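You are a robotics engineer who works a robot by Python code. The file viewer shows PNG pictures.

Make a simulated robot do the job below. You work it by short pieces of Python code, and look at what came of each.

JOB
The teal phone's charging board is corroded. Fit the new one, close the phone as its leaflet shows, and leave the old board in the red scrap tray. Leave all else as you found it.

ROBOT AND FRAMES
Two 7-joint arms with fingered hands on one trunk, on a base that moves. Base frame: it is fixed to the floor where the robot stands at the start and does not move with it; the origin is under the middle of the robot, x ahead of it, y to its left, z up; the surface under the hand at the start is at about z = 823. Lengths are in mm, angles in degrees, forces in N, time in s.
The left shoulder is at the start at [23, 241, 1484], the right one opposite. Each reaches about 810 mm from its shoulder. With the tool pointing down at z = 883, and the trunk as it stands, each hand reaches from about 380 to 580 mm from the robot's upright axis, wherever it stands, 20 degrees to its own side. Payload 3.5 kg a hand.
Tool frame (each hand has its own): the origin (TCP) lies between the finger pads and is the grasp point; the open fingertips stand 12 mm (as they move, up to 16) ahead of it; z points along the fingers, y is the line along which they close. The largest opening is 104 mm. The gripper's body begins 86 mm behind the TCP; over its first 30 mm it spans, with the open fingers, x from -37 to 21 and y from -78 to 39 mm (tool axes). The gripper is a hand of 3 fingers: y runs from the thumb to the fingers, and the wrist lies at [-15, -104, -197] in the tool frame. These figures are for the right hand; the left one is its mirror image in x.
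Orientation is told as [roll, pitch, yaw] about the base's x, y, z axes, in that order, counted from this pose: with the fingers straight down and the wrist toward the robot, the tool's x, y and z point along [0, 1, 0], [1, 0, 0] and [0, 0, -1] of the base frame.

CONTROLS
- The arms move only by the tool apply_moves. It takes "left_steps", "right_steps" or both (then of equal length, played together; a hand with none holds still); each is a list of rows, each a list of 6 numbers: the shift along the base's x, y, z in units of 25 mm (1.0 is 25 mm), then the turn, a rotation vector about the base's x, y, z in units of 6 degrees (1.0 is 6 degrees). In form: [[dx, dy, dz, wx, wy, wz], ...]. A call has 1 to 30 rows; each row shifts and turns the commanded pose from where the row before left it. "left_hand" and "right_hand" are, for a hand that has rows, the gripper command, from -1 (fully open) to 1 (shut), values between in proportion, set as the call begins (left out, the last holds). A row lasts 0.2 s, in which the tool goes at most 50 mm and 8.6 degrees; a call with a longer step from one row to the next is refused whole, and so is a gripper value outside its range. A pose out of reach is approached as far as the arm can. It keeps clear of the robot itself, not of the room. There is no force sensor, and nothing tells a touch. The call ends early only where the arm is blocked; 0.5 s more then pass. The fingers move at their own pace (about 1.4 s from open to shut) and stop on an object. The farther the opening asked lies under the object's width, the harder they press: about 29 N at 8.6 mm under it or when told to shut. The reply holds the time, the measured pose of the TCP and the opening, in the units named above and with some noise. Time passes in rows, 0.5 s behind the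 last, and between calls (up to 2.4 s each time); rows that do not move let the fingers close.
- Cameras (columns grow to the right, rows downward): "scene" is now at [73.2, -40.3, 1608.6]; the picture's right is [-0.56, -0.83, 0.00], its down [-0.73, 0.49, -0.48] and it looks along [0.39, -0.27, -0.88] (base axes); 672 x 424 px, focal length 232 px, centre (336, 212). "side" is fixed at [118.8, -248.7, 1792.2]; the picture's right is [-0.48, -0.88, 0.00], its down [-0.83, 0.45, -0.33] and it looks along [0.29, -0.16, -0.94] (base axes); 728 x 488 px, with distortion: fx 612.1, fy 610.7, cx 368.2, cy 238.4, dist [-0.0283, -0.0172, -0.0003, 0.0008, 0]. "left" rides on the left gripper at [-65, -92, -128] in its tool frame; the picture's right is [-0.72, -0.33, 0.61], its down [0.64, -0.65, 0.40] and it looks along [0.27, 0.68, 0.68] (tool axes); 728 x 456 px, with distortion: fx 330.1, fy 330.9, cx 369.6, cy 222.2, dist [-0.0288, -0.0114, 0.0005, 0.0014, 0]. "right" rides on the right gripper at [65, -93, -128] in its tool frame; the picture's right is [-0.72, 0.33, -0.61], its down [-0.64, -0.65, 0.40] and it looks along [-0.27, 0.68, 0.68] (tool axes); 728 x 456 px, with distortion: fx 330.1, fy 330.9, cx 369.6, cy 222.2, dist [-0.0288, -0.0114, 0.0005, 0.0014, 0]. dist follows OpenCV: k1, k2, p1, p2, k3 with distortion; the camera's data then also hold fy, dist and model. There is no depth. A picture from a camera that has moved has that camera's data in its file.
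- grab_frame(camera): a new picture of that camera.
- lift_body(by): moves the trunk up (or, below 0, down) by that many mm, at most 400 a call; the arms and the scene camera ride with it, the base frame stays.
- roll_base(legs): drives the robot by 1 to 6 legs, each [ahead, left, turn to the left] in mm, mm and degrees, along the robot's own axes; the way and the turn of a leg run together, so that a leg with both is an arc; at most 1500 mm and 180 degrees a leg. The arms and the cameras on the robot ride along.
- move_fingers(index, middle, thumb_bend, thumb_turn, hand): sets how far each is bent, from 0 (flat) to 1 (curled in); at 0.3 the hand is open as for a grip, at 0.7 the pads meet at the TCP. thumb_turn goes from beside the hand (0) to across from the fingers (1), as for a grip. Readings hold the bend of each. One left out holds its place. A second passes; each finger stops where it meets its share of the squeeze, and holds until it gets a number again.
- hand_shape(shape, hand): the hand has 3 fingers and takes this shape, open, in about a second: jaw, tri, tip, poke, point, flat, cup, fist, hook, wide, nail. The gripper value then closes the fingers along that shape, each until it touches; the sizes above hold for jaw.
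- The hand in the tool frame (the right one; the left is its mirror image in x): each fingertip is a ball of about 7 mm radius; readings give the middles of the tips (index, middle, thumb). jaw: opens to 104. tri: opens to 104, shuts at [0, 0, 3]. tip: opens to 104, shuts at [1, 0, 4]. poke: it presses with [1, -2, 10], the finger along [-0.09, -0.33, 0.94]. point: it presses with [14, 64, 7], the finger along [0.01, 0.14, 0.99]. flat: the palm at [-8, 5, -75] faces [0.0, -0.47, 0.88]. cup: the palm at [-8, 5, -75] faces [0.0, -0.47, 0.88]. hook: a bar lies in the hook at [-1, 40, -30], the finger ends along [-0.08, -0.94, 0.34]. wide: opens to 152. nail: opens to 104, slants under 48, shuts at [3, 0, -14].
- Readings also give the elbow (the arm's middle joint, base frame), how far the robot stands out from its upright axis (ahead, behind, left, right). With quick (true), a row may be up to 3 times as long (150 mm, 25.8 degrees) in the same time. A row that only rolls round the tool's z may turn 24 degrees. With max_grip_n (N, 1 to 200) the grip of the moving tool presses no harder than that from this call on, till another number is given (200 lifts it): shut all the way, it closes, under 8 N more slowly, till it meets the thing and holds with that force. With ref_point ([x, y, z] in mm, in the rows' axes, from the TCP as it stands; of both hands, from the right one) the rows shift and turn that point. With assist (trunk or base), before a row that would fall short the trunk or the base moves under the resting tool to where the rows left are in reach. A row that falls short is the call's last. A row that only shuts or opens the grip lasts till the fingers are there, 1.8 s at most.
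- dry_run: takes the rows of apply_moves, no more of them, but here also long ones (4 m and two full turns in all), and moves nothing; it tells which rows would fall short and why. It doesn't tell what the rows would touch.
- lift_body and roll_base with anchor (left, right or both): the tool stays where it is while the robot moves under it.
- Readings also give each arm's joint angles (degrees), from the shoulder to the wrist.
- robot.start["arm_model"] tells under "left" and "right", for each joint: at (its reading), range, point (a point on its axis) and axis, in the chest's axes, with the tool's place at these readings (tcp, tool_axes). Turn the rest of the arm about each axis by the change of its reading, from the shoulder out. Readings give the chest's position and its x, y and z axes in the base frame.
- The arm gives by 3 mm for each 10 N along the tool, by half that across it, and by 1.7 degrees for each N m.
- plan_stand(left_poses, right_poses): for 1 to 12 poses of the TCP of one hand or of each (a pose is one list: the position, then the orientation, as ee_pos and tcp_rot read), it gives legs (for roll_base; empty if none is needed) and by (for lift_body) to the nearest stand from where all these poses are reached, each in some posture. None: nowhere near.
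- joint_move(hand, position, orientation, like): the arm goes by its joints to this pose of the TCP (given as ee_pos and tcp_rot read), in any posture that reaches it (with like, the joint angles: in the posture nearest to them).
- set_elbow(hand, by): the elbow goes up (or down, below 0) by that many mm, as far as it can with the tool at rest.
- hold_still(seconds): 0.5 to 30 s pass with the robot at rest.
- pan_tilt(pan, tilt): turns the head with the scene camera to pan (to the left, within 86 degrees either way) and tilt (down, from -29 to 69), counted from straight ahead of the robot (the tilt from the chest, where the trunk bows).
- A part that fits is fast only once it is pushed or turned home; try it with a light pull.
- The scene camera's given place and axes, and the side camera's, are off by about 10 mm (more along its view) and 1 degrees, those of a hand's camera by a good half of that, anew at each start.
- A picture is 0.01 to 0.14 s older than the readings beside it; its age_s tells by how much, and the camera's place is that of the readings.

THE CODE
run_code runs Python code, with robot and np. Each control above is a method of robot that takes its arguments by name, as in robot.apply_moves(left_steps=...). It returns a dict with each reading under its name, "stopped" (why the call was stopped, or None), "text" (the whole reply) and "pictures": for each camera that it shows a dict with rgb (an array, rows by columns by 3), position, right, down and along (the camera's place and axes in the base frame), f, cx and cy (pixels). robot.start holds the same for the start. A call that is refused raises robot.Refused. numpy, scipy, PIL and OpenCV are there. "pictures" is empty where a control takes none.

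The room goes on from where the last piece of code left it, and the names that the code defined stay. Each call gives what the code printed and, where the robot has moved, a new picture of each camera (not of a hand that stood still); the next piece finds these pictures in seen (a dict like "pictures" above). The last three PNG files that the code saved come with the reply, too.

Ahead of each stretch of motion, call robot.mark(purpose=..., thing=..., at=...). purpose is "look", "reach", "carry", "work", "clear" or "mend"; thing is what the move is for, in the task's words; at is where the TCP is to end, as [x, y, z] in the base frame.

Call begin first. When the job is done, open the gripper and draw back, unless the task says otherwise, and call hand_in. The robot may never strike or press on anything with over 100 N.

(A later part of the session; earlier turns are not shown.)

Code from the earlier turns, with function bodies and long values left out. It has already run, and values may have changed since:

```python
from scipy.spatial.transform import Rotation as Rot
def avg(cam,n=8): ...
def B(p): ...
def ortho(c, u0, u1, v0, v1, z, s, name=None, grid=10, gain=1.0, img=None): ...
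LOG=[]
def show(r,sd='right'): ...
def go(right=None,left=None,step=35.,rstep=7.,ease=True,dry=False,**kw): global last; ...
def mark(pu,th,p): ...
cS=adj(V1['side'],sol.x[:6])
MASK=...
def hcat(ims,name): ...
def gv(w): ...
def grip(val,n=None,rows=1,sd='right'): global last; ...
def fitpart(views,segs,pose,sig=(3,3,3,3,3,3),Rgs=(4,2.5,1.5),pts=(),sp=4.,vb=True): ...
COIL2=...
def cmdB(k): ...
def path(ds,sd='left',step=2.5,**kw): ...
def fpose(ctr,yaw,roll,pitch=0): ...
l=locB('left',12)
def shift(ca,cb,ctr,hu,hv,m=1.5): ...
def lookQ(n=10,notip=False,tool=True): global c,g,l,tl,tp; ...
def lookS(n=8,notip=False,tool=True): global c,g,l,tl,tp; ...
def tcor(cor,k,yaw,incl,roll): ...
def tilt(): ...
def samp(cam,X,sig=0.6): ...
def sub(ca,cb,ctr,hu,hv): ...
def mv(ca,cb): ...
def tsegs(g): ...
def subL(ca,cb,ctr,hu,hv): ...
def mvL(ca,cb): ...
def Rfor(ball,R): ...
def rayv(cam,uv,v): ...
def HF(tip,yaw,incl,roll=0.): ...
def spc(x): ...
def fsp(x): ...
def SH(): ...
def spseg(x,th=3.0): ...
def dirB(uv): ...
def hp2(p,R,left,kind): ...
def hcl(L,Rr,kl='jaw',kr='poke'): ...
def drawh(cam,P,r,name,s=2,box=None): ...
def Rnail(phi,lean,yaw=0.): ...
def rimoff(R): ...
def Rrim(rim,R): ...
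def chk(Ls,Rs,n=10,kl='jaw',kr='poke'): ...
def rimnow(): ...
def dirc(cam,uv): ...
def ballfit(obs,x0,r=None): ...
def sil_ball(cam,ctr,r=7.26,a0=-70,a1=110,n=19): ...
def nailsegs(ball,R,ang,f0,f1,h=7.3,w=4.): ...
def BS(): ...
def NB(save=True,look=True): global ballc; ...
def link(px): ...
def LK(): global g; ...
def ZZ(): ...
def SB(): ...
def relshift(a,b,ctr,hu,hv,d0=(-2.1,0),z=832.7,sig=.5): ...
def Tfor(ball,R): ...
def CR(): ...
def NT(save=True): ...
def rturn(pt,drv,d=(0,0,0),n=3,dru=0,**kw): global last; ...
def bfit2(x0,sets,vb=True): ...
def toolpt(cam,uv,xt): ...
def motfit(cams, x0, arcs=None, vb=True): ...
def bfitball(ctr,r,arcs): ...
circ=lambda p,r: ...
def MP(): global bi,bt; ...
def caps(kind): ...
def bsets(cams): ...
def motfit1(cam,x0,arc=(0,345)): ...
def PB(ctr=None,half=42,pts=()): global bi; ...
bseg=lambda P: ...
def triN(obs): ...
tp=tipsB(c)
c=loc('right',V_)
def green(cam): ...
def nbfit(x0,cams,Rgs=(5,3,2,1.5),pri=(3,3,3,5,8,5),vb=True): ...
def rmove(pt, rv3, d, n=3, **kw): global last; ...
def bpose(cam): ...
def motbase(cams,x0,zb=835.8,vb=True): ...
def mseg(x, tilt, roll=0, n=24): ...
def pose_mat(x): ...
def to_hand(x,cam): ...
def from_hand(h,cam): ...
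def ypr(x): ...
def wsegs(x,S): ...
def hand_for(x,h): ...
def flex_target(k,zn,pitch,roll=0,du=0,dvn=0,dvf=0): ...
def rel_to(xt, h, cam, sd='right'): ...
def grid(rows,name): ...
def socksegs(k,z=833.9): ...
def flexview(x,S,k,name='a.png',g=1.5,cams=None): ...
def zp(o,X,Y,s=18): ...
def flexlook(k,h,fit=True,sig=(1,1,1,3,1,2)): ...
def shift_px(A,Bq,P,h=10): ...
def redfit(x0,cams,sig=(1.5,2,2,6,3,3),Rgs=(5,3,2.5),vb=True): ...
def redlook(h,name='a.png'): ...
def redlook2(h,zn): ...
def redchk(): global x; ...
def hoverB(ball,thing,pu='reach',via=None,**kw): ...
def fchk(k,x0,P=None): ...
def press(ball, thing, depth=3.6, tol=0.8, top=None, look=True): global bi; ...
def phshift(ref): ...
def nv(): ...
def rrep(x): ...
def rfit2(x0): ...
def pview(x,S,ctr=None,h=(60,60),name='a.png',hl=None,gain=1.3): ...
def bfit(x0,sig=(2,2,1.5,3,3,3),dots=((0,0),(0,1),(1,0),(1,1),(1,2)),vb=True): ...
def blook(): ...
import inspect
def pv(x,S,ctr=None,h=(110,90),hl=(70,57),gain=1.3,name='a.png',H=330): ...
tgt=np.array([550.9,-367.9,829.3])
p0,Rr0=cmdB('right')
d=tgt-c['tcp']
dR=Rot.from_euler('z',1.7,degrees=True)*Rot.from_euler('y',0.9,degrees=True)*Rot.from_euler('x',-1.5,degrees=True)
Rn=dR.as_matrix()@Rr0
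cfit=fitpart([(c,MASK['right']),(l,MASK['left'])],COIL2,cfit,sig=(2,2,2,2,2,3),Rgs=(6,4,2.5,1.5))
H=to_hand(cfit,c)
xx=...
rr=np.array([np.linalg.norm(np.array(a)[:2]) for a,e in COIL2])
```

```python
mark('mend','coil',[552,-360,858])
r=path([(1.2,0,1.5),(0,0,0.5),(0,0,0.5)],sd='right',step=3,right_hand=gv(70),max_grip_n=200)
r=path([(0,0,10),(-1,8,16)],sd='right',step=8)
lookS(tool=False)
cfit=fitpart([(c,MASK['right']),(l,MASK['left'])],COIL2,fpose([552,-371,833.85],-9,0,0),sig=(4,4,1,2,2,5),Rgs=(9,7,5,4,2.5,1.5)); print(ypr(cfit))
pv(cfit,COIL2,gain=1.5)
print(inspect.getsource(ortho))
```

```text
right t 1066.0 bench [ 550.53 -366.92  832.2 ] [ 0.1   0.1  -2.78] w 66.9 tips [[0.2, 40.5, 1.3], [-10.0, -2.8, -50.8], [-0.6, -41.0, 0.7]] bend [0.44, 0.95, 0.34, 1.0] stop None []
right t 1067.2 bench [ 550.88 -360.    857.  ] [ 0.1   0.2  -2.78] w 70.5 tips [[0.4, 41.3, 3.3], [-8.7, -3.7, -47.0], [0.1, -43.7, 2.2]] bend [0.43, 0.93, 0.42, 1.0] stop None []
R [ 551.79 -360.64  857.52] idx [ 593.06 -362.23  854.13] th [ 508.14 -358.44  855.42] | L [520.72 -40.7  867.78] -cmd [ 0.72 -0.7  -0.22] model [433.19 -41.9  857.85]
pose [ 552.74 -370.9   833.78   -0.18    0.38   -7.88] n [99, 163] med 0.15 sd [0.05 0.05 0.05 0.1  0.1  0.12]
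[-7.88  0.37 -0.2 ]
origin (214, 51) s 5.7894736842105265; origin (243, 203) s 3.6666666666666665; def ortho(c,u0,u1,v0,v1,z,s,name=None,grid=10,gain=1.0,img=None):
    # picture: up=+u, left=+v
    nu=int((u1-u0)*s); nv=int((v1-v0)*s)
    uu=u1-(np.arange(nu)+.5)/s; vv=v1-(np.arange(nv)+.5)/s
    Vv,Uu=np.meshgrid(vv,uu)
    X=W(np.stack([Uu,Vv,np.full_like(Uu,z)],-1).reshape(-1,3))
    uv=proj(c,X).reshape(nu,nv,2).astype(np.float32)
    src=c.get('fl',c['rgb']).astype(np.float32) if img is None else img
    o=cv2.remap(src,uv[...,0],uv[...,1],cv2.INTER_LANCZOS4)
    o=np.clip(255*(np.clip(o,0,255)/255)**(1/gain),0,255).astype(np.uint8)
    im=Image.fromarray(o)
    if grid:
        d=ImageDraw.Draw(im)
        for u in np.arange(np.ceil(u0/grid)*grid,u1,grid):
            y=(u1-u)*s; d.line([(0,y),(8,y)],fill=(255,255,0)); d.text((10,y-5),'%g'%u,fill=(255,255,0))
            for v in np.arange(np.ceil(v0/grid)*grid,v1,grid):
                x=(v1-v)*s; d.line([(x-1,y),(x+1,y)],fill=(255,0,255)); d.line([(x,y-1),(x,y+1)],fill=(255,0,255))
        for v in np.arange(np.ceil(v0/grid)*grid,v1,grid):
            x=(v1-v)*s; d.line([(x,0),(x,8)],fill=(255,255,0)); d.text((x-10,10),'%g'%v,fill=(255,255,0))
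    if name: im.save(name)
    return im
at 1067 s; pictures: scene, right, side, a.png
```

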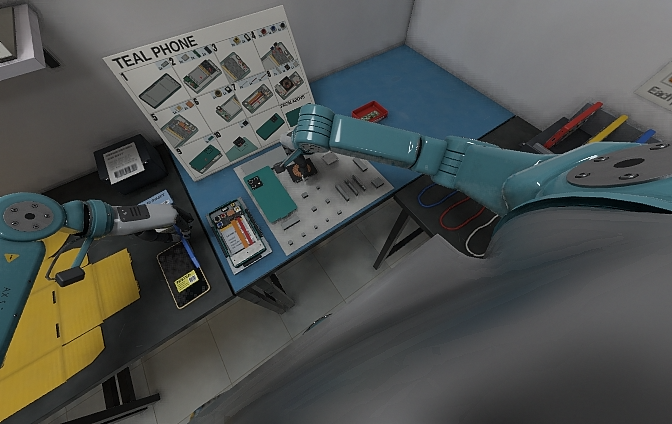

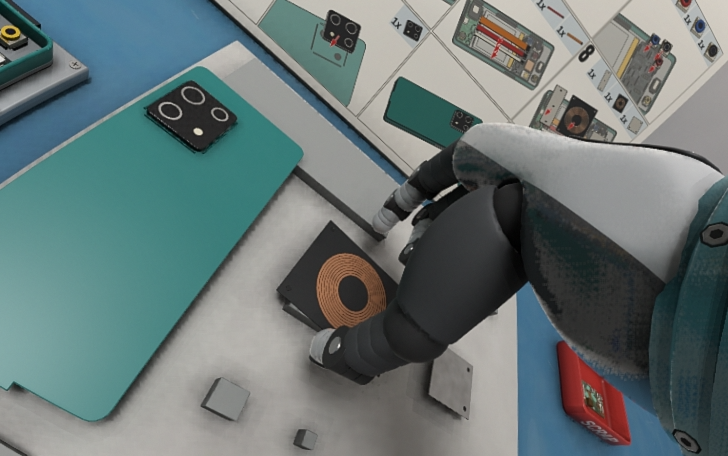

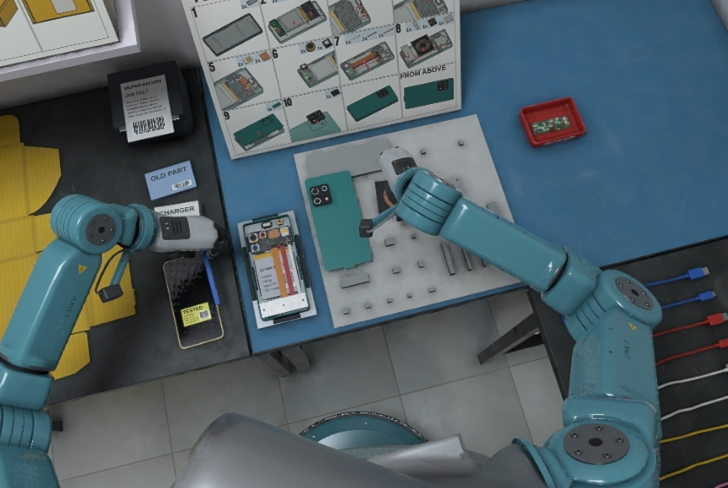

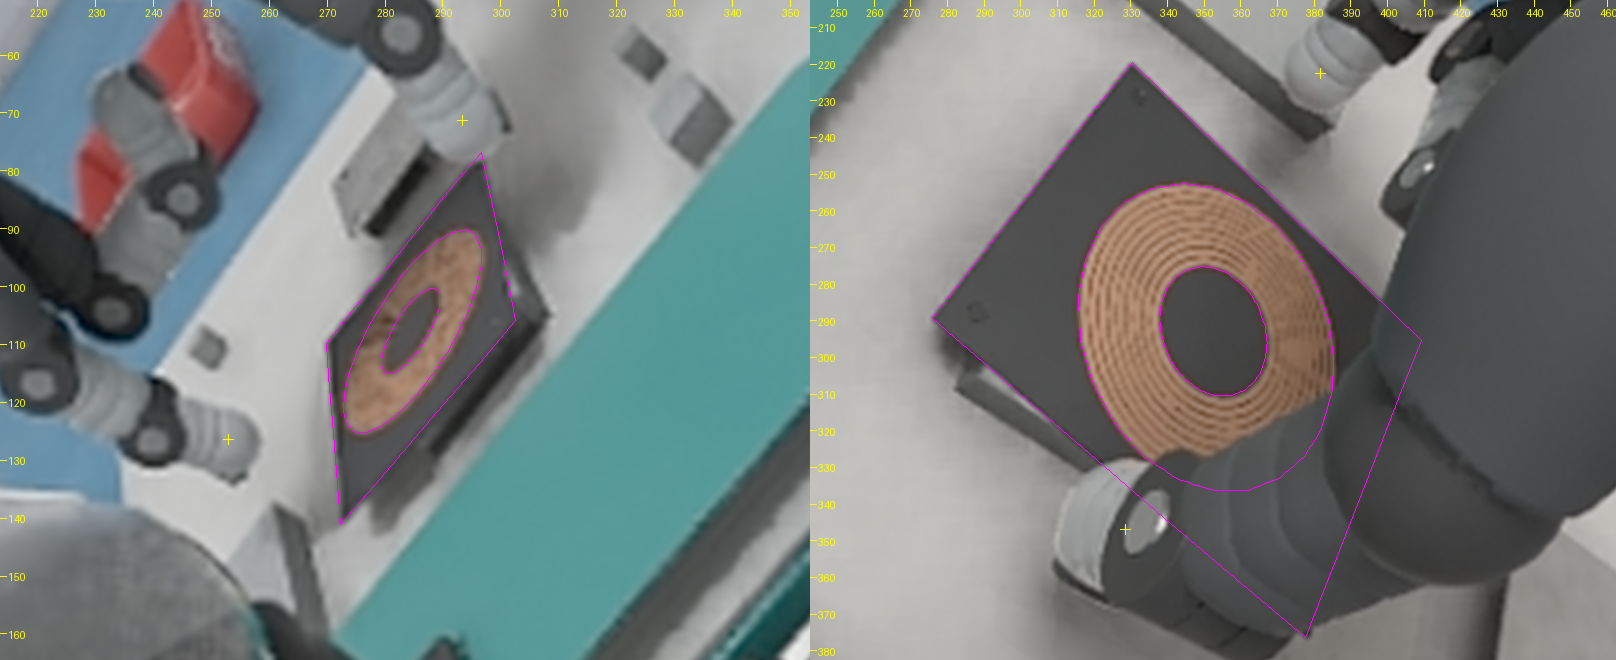

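```python
sv=avg('side',6); 
try:
    cs=dict(cS); cs['rgb']=sv['rgb']; cs['fl']=sv['fl']
except Exception as e: print(e); cs=sv
hcat([ortho(c,500,600,-420,-320,832.2,6,gain=1.6),ortho(l,415,515,-190,-95,836.5,6,gain=1.3),ortho(cs,415,515,-190,-95,836.5,6,gain=1.3)],'a.png')
```

```text
at 1067 s; pictures: a.png
```

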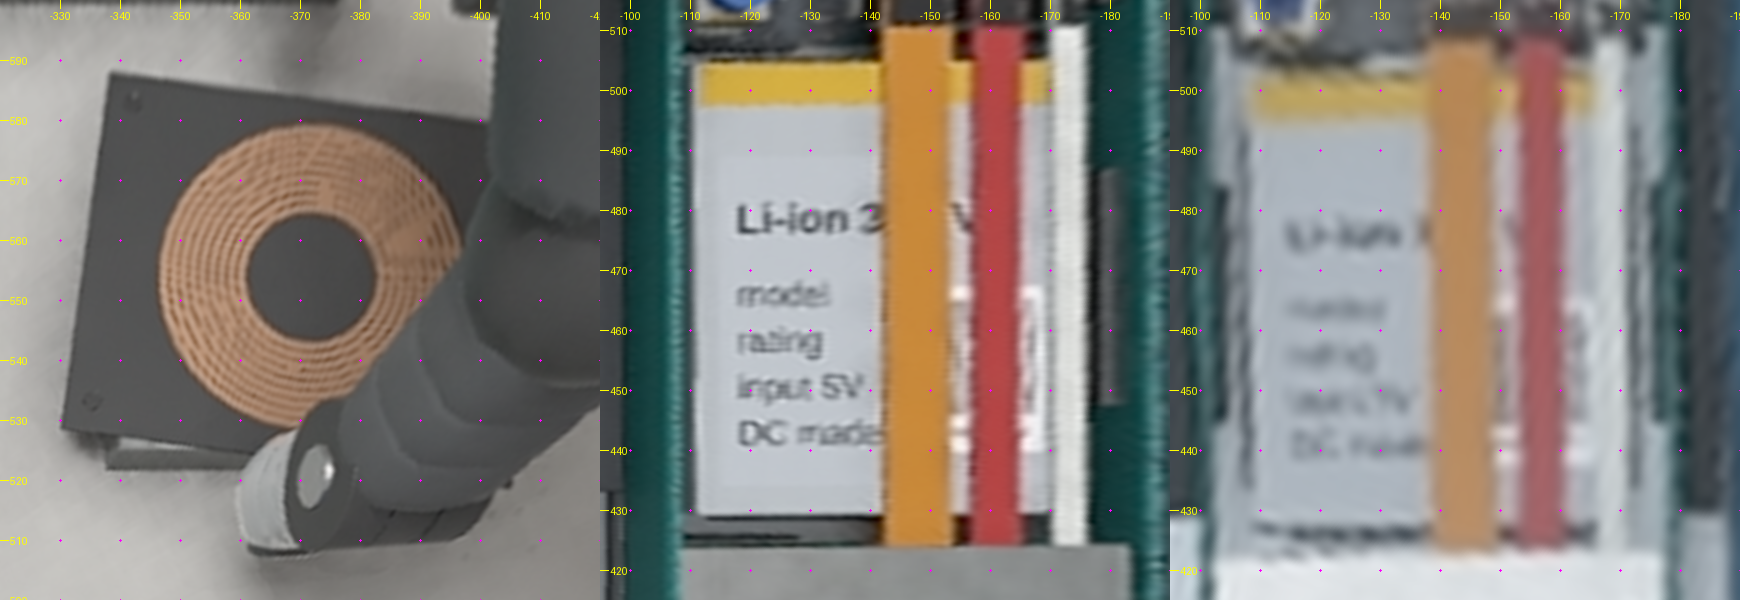

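```python
ortho(c,560,640,-420,-320,832.2,5,gain=1.4,name='b.png')
mark('reach','coil',[550.5,-354,839.3])
r=robot.hand_shape(shape='jaw',hand='right'); last=r; LOG.append(r); show(r,'right')
p0,Rr0=cmdB('right'); d=np.array([550.8,-354,846])-c['tcp']
Rn=Rot.from_euler('z',-3.5,degrees=True).as_matrix()@Rr0
r=go(right=[(p0+d*[.6,.6,.3],Rn),(p0+d,Rn)],step=4,ease=False,right_hand=gv(78))
lookS(tool=False); print(tp, last['right_fingertips'])
cfit=fitpart([(c,MASK['right']),(l,MASK['left'])],COIL2,cfit,sig=(2,2,1,2,2,3)); print(ypr(cfit))
pv(cfit,COIL2,gain=1.5)
```

```text
right t 1068.1 bench [ 550.8  -360.12  856.6 ] [-0.1   0.2  -2.78] w 100.1 tips [[5.2, 58.1, 4.1], [-11.0, 54.3, 5.2], [0.2, -59.7, 2.1]] bend [0.31, 0.34, 0.33, 0.97] stop None []
right t 1069.4 bench [ 549.23 -353.4   844.9 ] [ 0.   -0.2  -6.38] w 76.7 tips [[5.2, 46.3, 4.0], [-11.0, 45.8, 3.1], [0.5, -46.8, 2.5]] bend [0.4, 0.4, 0.41, 0.99] stop None []
R [ 550.02 -354.31  846.52] idx [ 596.61 -354.28  842.56] th [ 503.56 -348.63  843.96] | L [520.71 -40.72 867.77] -cmd [ 0.71 -0.72 -0.23] model [433.18 -41.9  857.84]
[[ 596.61 -354.28  842.56]
 [ 594.32 -370.33  843.5 ]
 [ 503.56 -348.63  843.96]] [[5.2, 46.3, 4.0], [-11.0, 45.8, 3.1], [0.5, -46.8, 2.5]]
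pose [ 552.7  -370.79  833.88   -0.28    0.57   -7.91] n [82, 160] med 0.14 sd [0.06 0.05 0.06 0.1  0.11 0.11]
[-7.91  0.55 -0.32]
origin (214, 51) s 5.7894736842105265; origin (263, 199) s 3.6666666666666665;
at 1069 s; pictures: scene, right, side, b.png, a.png
```

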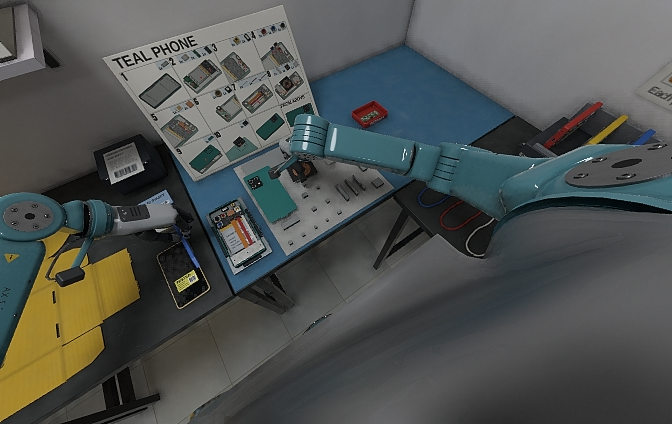

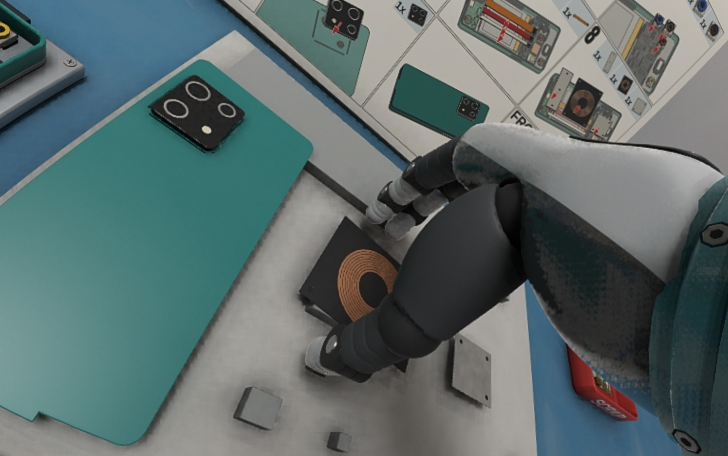

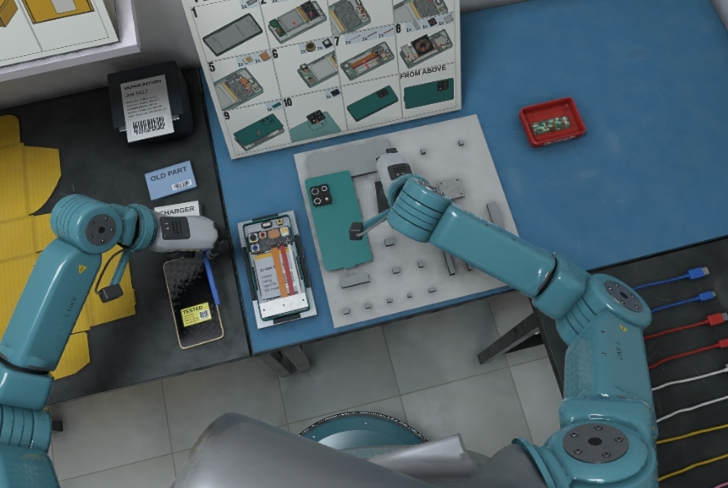

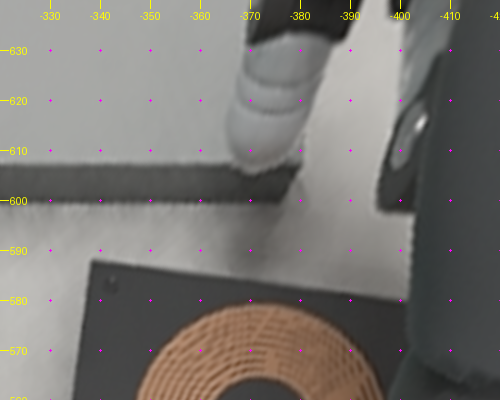

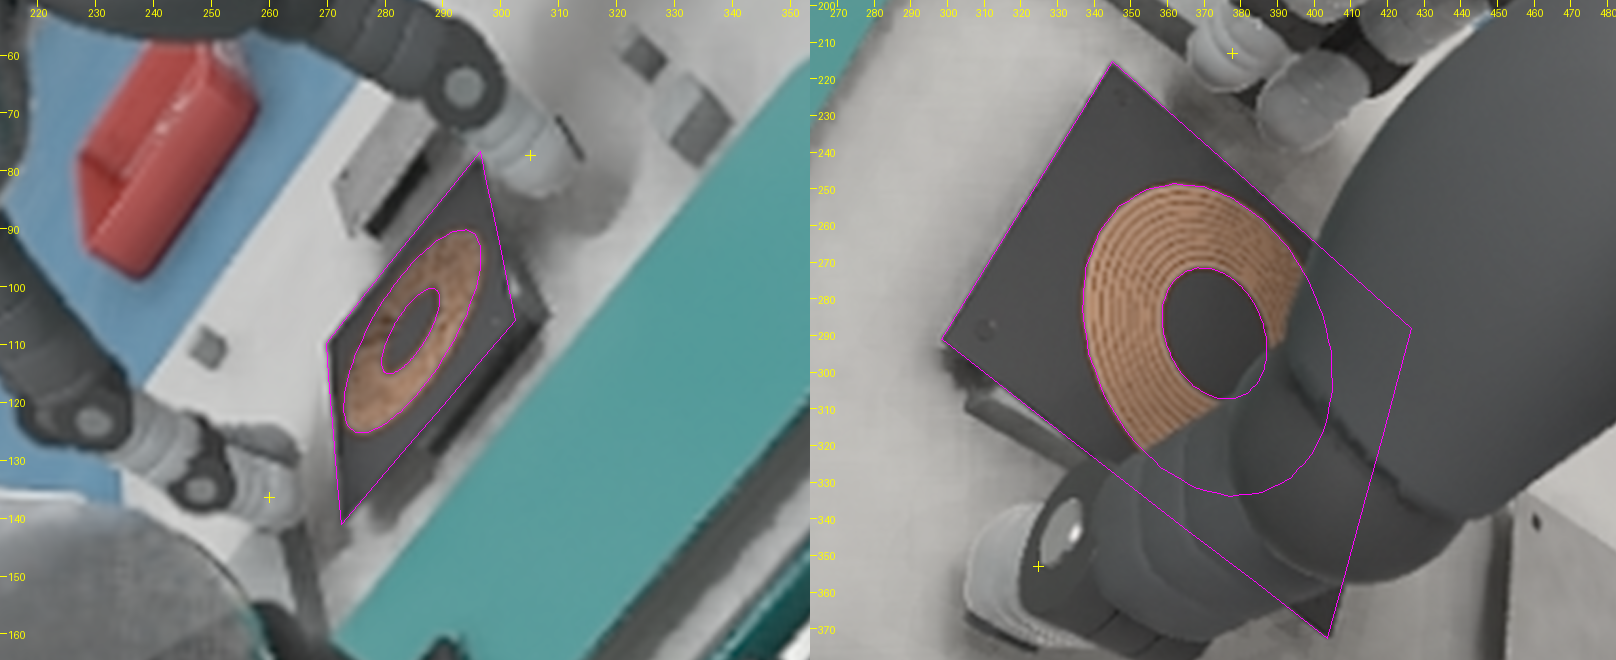

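```python
r=rmove(c['tcp'],[0,-0.4,0],[0.3,0,-8.1],n=3)
lookS(tool=False); print(tp)
if abs(c['tcp'][2]-838.4)<0.6:
    r=grip(gv(52),4,rows=9)
    lookS(tool=False); print(tp)
    cfit=fitpart([(c,MASK['right']),(l,MASK['left'])],COIL2,fpose([548.5,-370.8,833.85],-6.5,0,0),sig=(3,3,2,3,3,3),Rgs=(7,5,4,2.5,1.5)); print(ypr(cfit))
    H=to_hand(cfit,c); print(H[0])
pv(cfit,COIL2,gain=1.5)
```

```text
right t 1070.3 bench [ 549.96 -353.41  837.6 ] [-0.   -0.2  -6.28] w 76.7 tips [[5.2, 46.3, 4.0], [-11.0, 45.8, 3.1], [0.5, -46.8, 2.5]] bend [0.4, 0.4, 0.41, 0.99] stop None []
R [ 549.69 -354.67  837.78] idx [ 596.28 -354.63  833.79] th [ 503.23 -348.99  835.26] | L [520.73 -40.65 867.92] -cmd [ 0.73 -0.65 -0.08] model [433.2  -41.85 857.96]
[[ 596.28 -354.63  833.79]
 [ 593.99 -370.68  834.72]
 [ 503.23 -348.99  835.26]]
origin (214, 51) s 5.7894736842105265; origin (273, 194) s 3.6666666666666665;
at 1070 s; pictures: scene, right, side, a.png
```

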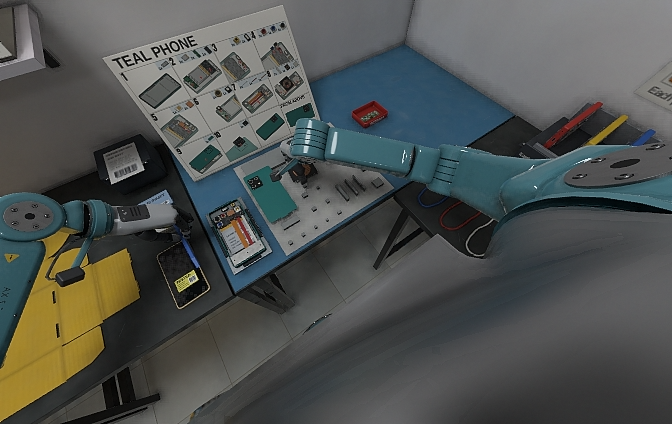

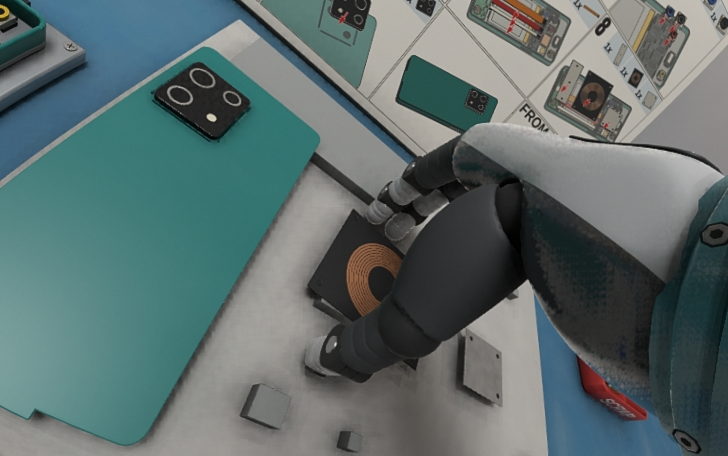

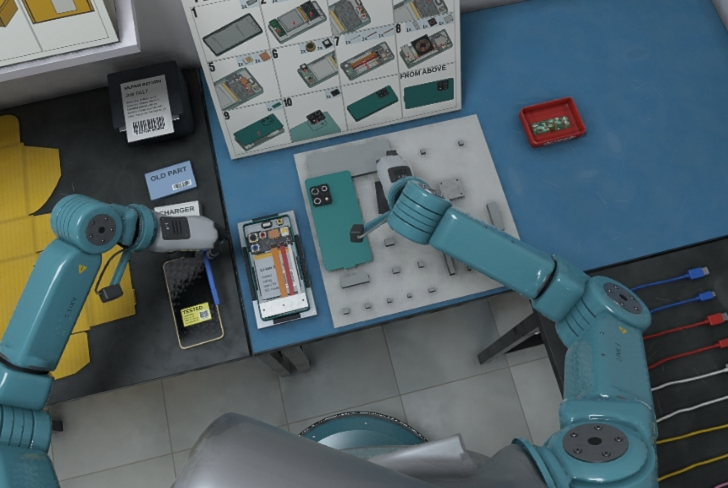

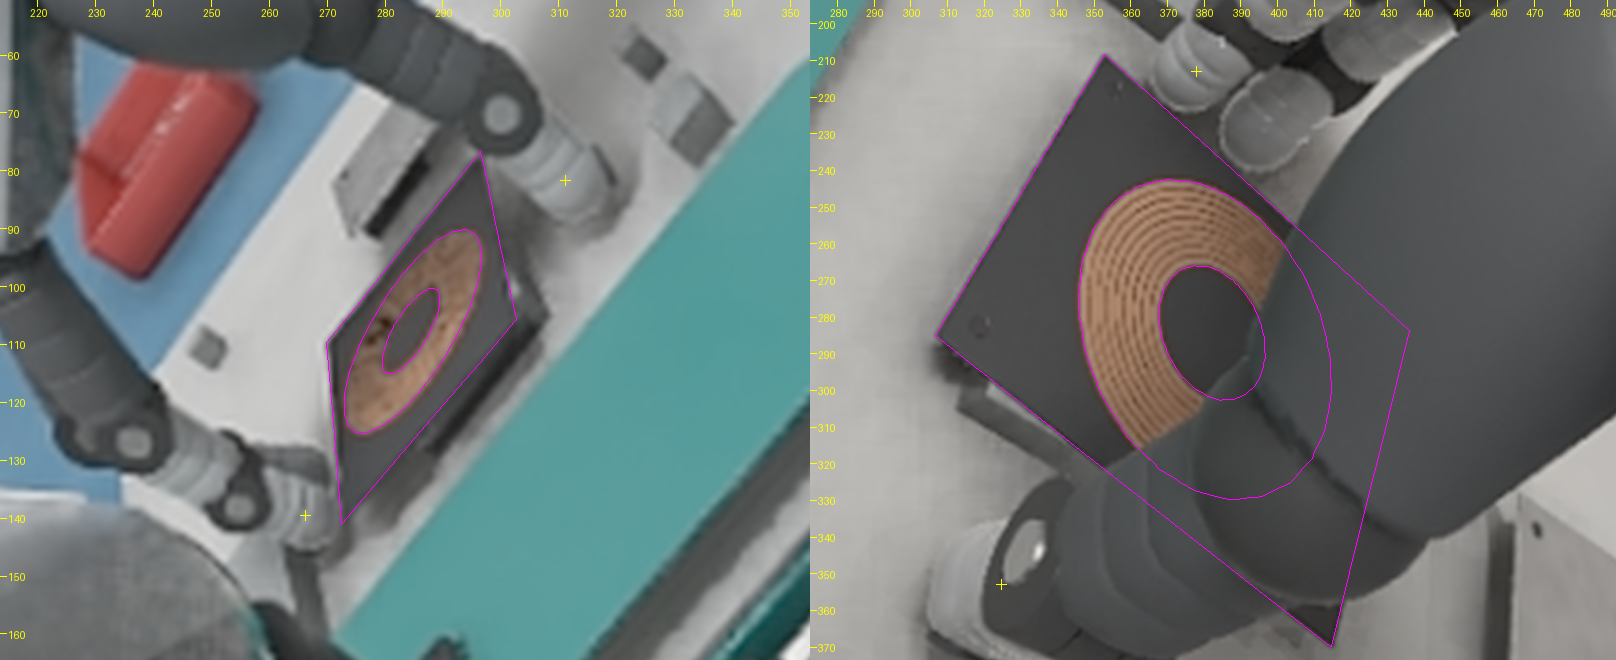

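```python
r=path([(0.2,0,0.7)],sd='right',step=3,right_hand=gv(52),max_grip_n=4)
r=grip(gv(52),4,rows=6)
lookS(tool=False); print(tp)
cfit=fitpart([(c,MASK['right']),(l,MASK['left'])],COIL2,fpose([548.5,-370.8,833.85],-6.5,0,0),sig=(3,3,2,3,3,3),Rgs=(7,5,4,2.5,1.5)); print(ypr(cfit))
H=to_hand(cfit,c); print(H[0])
pv(cfit,COIL2,gain=1.5)
```

```text
right t 1071.6 bench [ 549.92 -353.63  838.7 ] [ 0.   -0.5  -6.18] w 56.0 tips [[6.0, 33.7, 4.4], [-11.5, 34.9, 4.4], [0.0, -36.3, 3.0]] bend [0.49, 0.48, 0.48, 1.0] stop None []
right t 1072.9 bench [ 549.86 -353.44  838.7 ] [ 0.   -0.5  -6.18] w 55.9 tips [[6.0, 33.7, 4.4], [-11.5, 34.9, 4.4], [-0.5, -37.0, 2.4]] bend [0.49, 0.48, 0.48, 1.0] stop None []
R [ 550.24 -353.61  839.02] idx [ 584.42 -351.36  834.84] th [ 513.43 -350.03  836.37] | L [520.72 -40.59 867.91] -cmd [ 0.72 -0.59 -0.09] model [433.19 -41.79 857.95]
[[ 584.42 -351.36  834.84]
 [ 583.69 -368.89  834.84]
 [ 513.43 -350.03  836.37]]
pose [ 547.79 -370.48  834.01   -0.14    0.48   -4.97] n [72, 156] med 0.14 sd [0.06 0.06 0.06 0.1  0.12 0.12]
[-4.97  0.48 -0.16]
[-17.04  -0.61   4.99]
origin (217, 48) s 5.7894736842105265; origin (270, 204) s 3.6666666666666665;
at 1073 s; pictures: scene, right, side, a.png
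```

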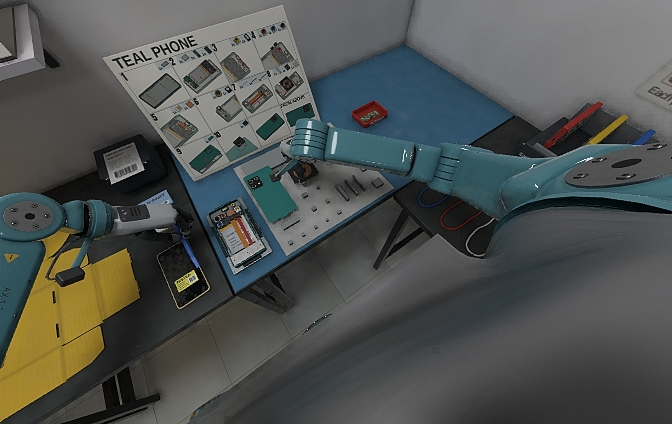

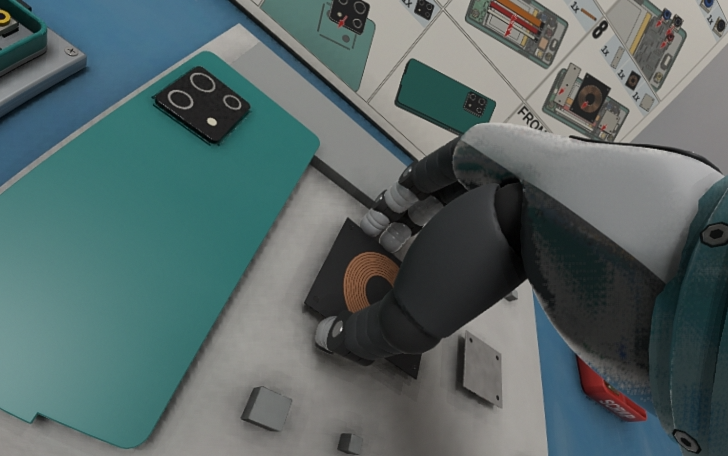

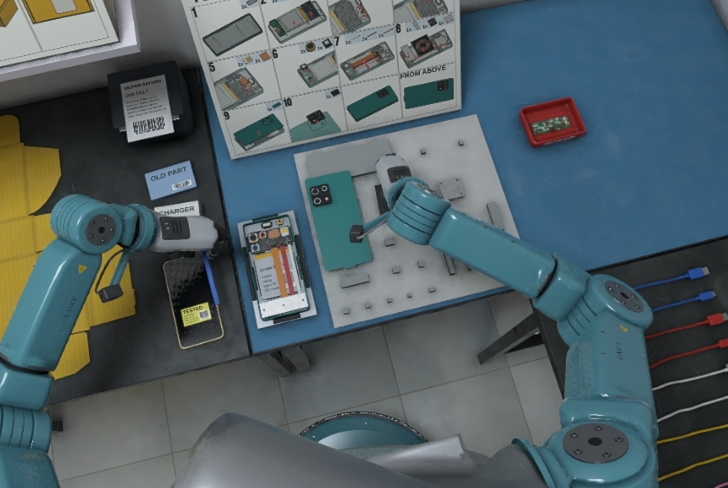

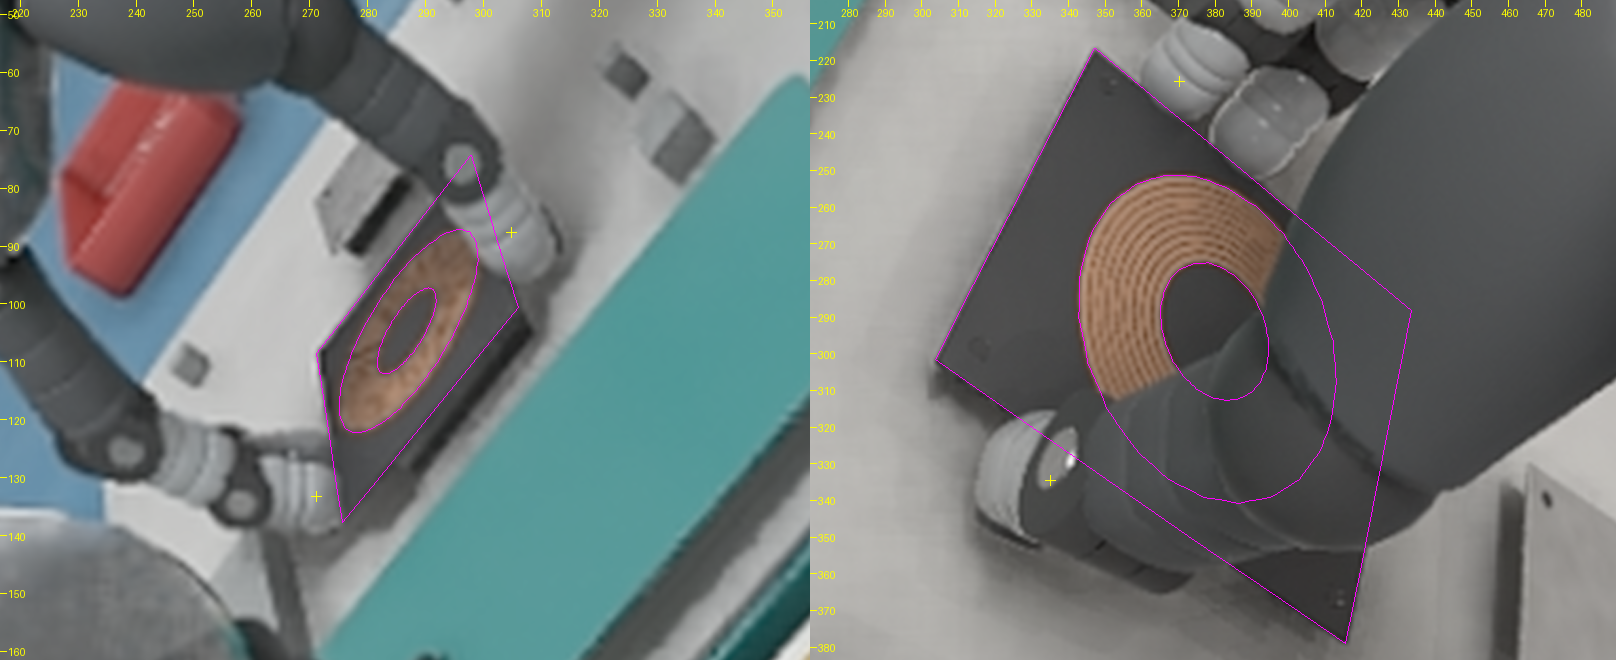

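```python
mark('carry','coil',[467.6,-126,846])
r=path([(0,0,3),(0,1,7)],sd='right',step=3.5)
lookS(tool=False)
cfit=fitpart([(c,MASK['right']),(l,MASK['left'])],COIL2,from_hand(H,c),sig=(2,2,2,3,3,3),Rgs=(5,4,2.5,1.5)); print(ypr(cfit))
H=to_hand(cfit,c); print(H[0])
pv(cfit,COIL2,gain=1.5)
xt=fpose([467,-143.1,848],0,0,0)
pT,RTt=rel_to(xt,H,c); print(pT)
chk([cmdB('left')]*2,[cmdB('right'),(pT,RTt)],6,'jaw','jaw')
```

```text
right t 1074.0 bench [ 549.75 -352.23  846.3 ] [ 0.   -0.5  -6.18] w 50.3 tips [[6.4, 33.0, 4.3], [-10.6, 32.6, 4.2], [0.6, -33.0, 3.4]] bend [0.5, 0.5, 0.51, 1.0] stop None []
R [ 550.02 -352.6   848.63] idx [ 583.56 -349.86  844.6 ] th [ 517.32 -348.39  844.97] | L [520.74 -40.65 867.92] -cmd [ 0.74 -0.65 -0.08] model [433.2  -41.84 857.97]
pose [ 544.04 -366.6   845.71    1.06    1.96   -5.31] n [49, 116] med 0.41 sd [0.08 0.07 0.08 0.13 0.19 0.16]
[-5.3   2.01  0.97]
[-14.57  -4.44   2.88]
origin (211, 41) s 5.7894736842105265; origin (267, 206) s 3.6666666666666665; shift [-78.46 224.04   2.21] turn [-1.06 -1.96  5.31]
[ 470.72 -131.58  850.1 ]
[(182, 836, 856), (146, 836, 856), (117, 837, 856), (99, 837, 856), (73, 837, 856), (28, 838, 856)]
at 1074 s; pictures: scene, right, side, a.png
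```

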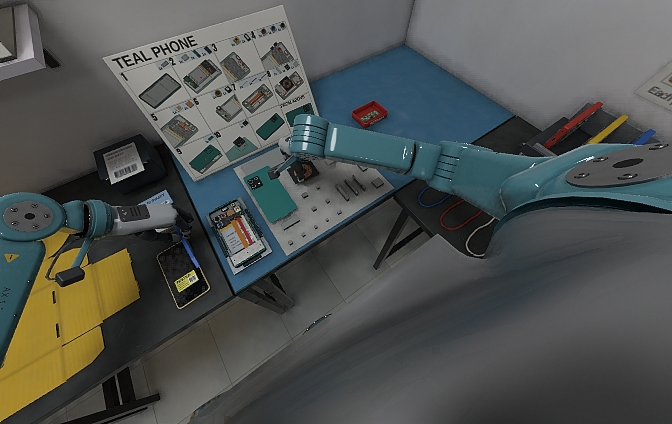

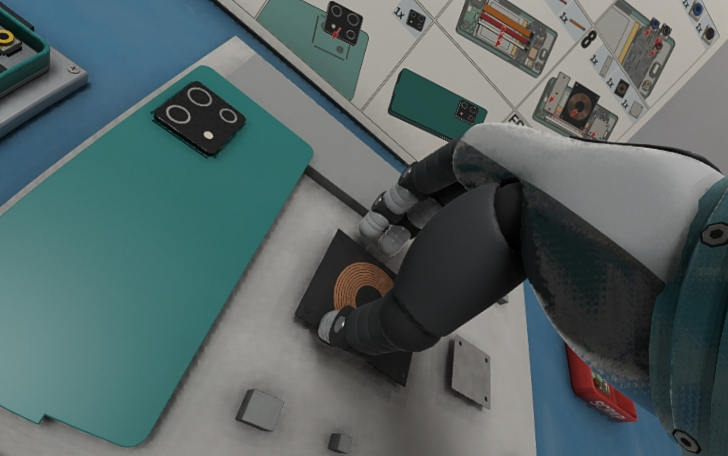

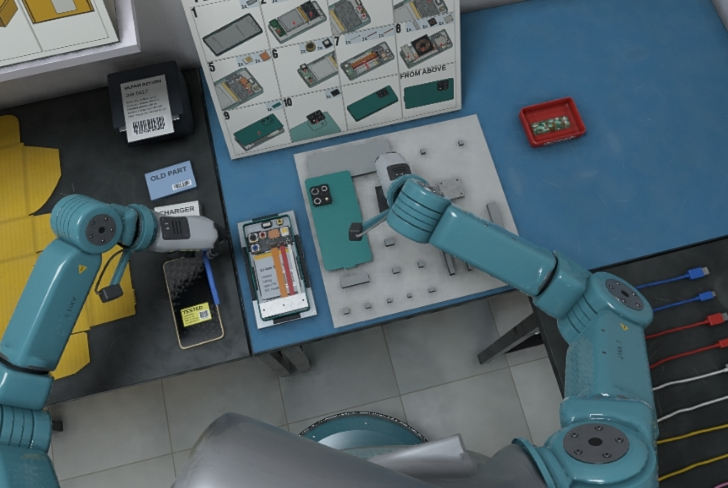

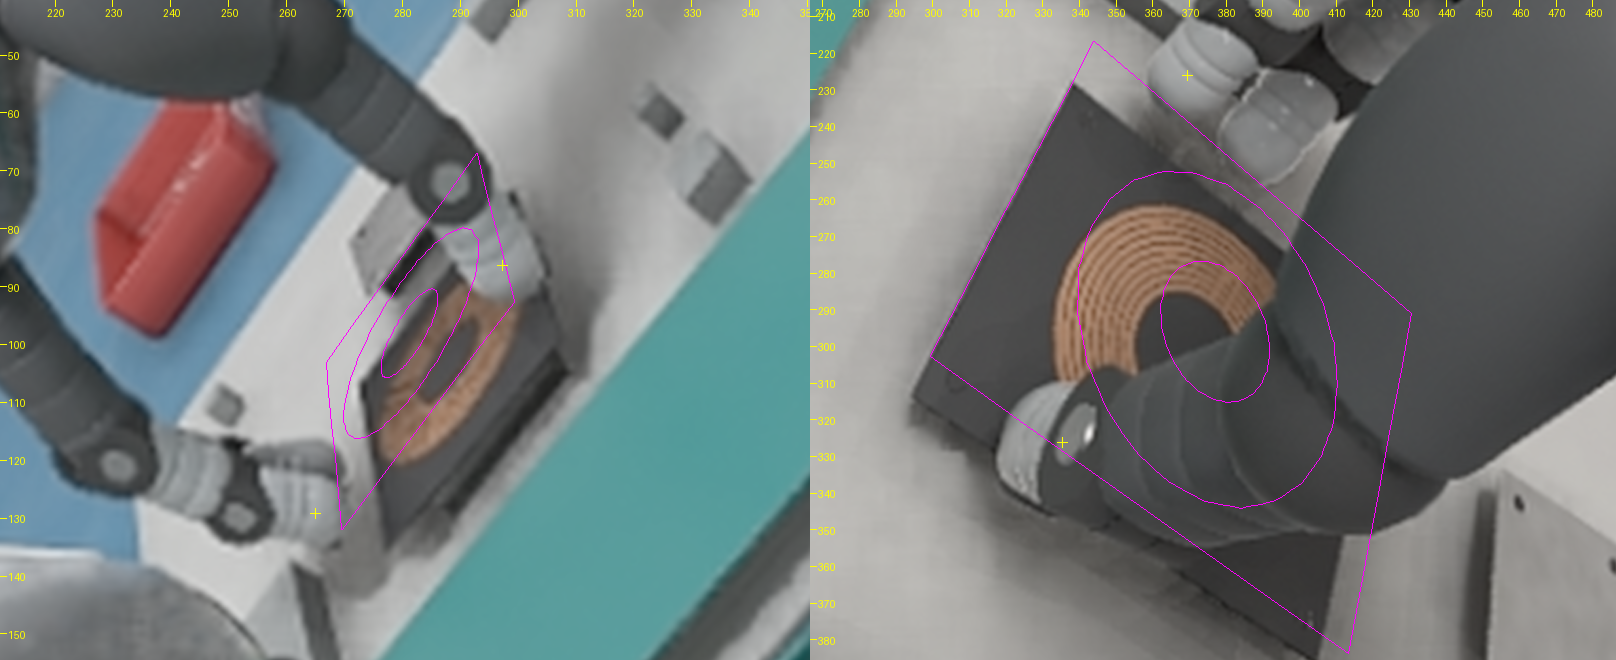

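```python
cfit=fitpart([(c,MASK['right']),(l,MASK['left'])],COIL2,fpose([543,-370,833.85],-4,0,0),sig=(4,4,1,2,2,4),Rgs=(9,7,5,4,2.5,1.5)); print(ypr(cfit))
pv(cfit,COIL2,gain=1.5)
for i,q in enumerate(LOG[:83]):
    if 'left_ee_pos' not in q: continue
    if 60<q['left_width']<95: print(i,round(q['time_s'],1),B(np.array(q['left_ee_pos'])).round(1),np.round(q['left_tcp_rot'],1),q['left_width'],q['left_fingertips'])
```

```text
pose [ 544.86 -370.63  834.02   -0.18    0.08   -4.54] n [75, 156] med 0.14 sd [0.06 0.06 0.06 0.11 0.12 0.11]
[-4.54  0.07 -0.18]
origin (218, 46) s 5.7894736842105265; origin (260, 213) s 3.6666666666666665; 23 42.9 [ 415.3 -145.4  859.4] [  -0.1    0.3 -104.7] 91.5 [[-6.2, 52.7, 3.9], [9.8, 53.2, 4.5], [0.3, -54.9, 2.7]]
24 43.7 [ 413.5 -145.2  840. ] [  -0.1   -0.3 -104.7] 91.6 [[-6.2, 52.7, 3.9], [11.1, 53.7, 4.1], [0.3, -54.9, 2.7]]
25 45.1 [ 414.2 -144.5  840.5] [  -0.1   -0.3 -104.7] 74.8 [[-5.9, 43.6, 3.9], [11.0, 42.5, 3.9], [0.1, -46.7, 2.7]]
26 46.4 [ 413.5 -145.6  839.9] [   0.    -0.3 -104.8] 74.5 [[-6.4, 42.6, 3.7], [11.7, 41.9, 4.1], [0.2, -46.6, 3.7]]
28 49.3 [ 482.4 -144.8  845.3] [  -2.5   -0.9 -104.9] 94.0 [[-6.1, 53.8, 3.5], [11.3, 53.6, 4.4], [-0.2, -54.7, 2.7]]
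29 50.3 [ 482.4 -144.9  845.4] [  -2.4   -0.9 -104.8] 94.0 [[-6.1, 53.8, 3.5], [11.3, 53.6, 4.4], [-0.2, -54.7, 2.7]]
30 51.1 [ 482.3 -145.   845.4] [  -2.4   -0.9 -104.9] 94.0 [[-6.1, 53.8, 3.5], [11.3, 53.6, 4.4], [-0.2, -54.7, 2.7]]
31 53.3 [ 480.4 -143.7  846. ] [  -2.3   -0.9 -104.9] 94.0 [[-6.1, 53.8, 3.5], [11.3, 53.6, 4.4], [-0.2, -54.7, 2.7]]
32 54.5 [ 481.5 -143.8  844.5] [  -2.3   -0.9 -104.9] 94.0 [[-6.1, 53.8, 3.5], [11.3, 53.6, 4.4], [-0.2, -54.7, 2.7]]
33 55.2 [ 481.2 -143.7  844.7] [  -2.3   -0.9 -104.9] 94.0 [[-6.1, 53.8, 3.5], [11.3, 53.6, 4.4], [-0.2, -54.7, 2.7]]
34 55.9 [ 481.4 -143.9  844.4] [  -2.4   -1.  -104.9] 94.0 [[-6.1, 53.8, 3.5], [11.3, 53.6, 4.4], [-0.2, -54.7, 2.7]]
35 56.7 [ 481.5 -143.8  844.5] [  -2.3   -0.9 -105. ] 94.0 [[-6.1, 53.8, 3.5], [11.3, 53.6, 4.4], [-0.2, -54.7, 2.7]]
36 58.4 [ 482.7 -141.8  844.7] [   0.     0.3 -104.9] 94.0 [[-6.1, 53.8, 3.5], [11.3, 53.6, 4.4], [-0.2, -54.7, 2.7]]
37 60.0 [ 482.7 -141.8  844.7] [  -0.2    0.1 -104.8] 76.4 [[-6.0, 45.2, 4.2], [10.5, 46.0, 4.2], [0.2, -45.8, 2.8]]
38 61.2 [ 483.4 -145.6  854.5] [   0.     1.5 -104.8] 76.1 [[-6.0, 45.2, 4.2], [10.5, 46.0, 4.2], [0.2, -45.8, 2.8]]
39 63.4 [ 539.  -261.1  838.2] [   2.1   -0.4 -104.3] 76.1 [[-6.0, 45.2, 4.2], [10.5, 46.0, 4.2], [0.2, -45.8, 2.8]]
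40 64.0 [ 539.1 -258.1  837.8] [   2.1   -0.5 -104.3] 76.1 [[-6.0, 45.2, 4.2], [10.5, 46.0, 4.2], [0.2, -45.8, 2.8]]
41 65.2 [ 539.1 -258.1  838.1] [   2.1   -0.4 -104.3] 91.5 [[-5.9, 53.8, 4.1], [10.9, 52.9, 3.8], [0.0, -56.1, 3.2]]
42 67.0 [ 518.  -139.   875.9] [   0.1   -0.1 -104.7] 91.5 [[-5.9, 53.8, 4.1], [10.9, 52.9, 3.8], [0.0, -56.1, 3.2]]
at 1074 s; pictures: a.png
```

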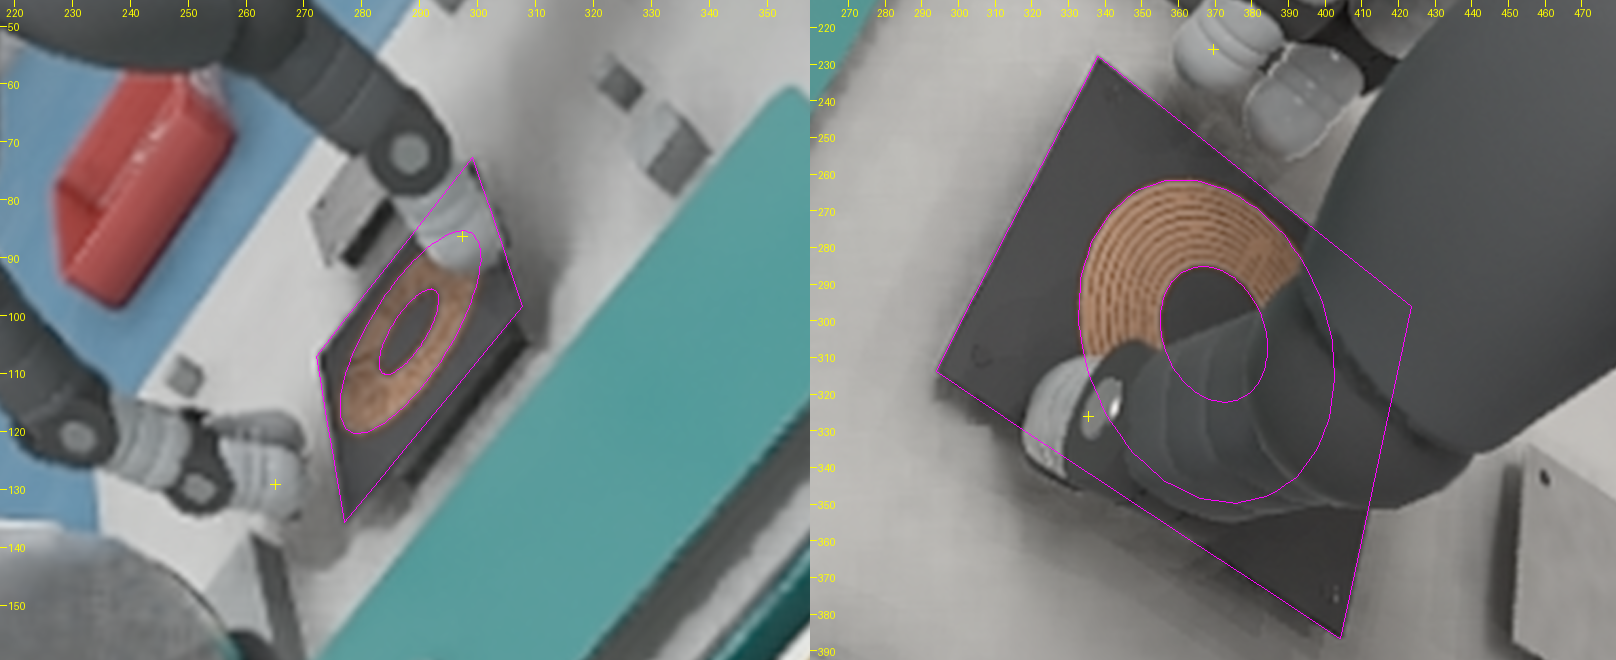

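```python
tgt=np.array([546.6,-356.6,836.7]); mark('mend','coil',tgt)
p0,Rr0=cmdB('right'); d=tgt-c['tcp']
Rn=Rot.from_euler('y',-0.5,degrees=True).as_matrix()@Rr0
r=go(right=[(p0+d*[.7,.7,0],Rn),(p0+d*[1,1,.3],Rn),(p0+d,Rn)],step=3,ease=False,right_hand=gv(70),max_grip_n=200)
lookS(tool=False); print(tp)
cfit=fitpart([(c,MASK['right']),(l,MASK['left'])],COIL2,cfit,sig=(2,2,1,2,2,3)); print(ypr(cfit))
pv(cfit,COIL2,gain=1.5)
```

```text
right t 1075.6 bench [ 546.24 -356.16  836.  ] [-0.3  -0.9  -6.18] w 69.0 tips [[6.0, 42.0, 3.5], [-10.5, 42.1, 4.6], [-0.1, -42.5, 2.4]] bend [0.43, 0.43, 0.44, 0.99] stop None []
R [ 546.89 -357.42  835.72] idx [ 589.34 -356.08  832.82] th [ 504.68 -352.88  832.68] | L [520.74 -40.63 867.91] -cmd [ 0.74 -0.63 -0.09] model [433.2  -41.82 857.96]
[[ 589.34 -356.08  832.82]
 [ 587.65 -372.49  831.79]
 [ 504.68 -352.88  832.68]]
pose [ 544.96 -370.65  833.98   -0.07    0.27   -4.69] n [77, 158] med 0.13 sd [0.06 0.05 0.06 0.1  0.11 0.11]
[-4.69  0.27 -0.08]
origin (218, 46) s 5.7894736842105265; origin (269, 198) s 3.6666666666666665;
at 1076 s; pictures: scene, right, side, a.png
```

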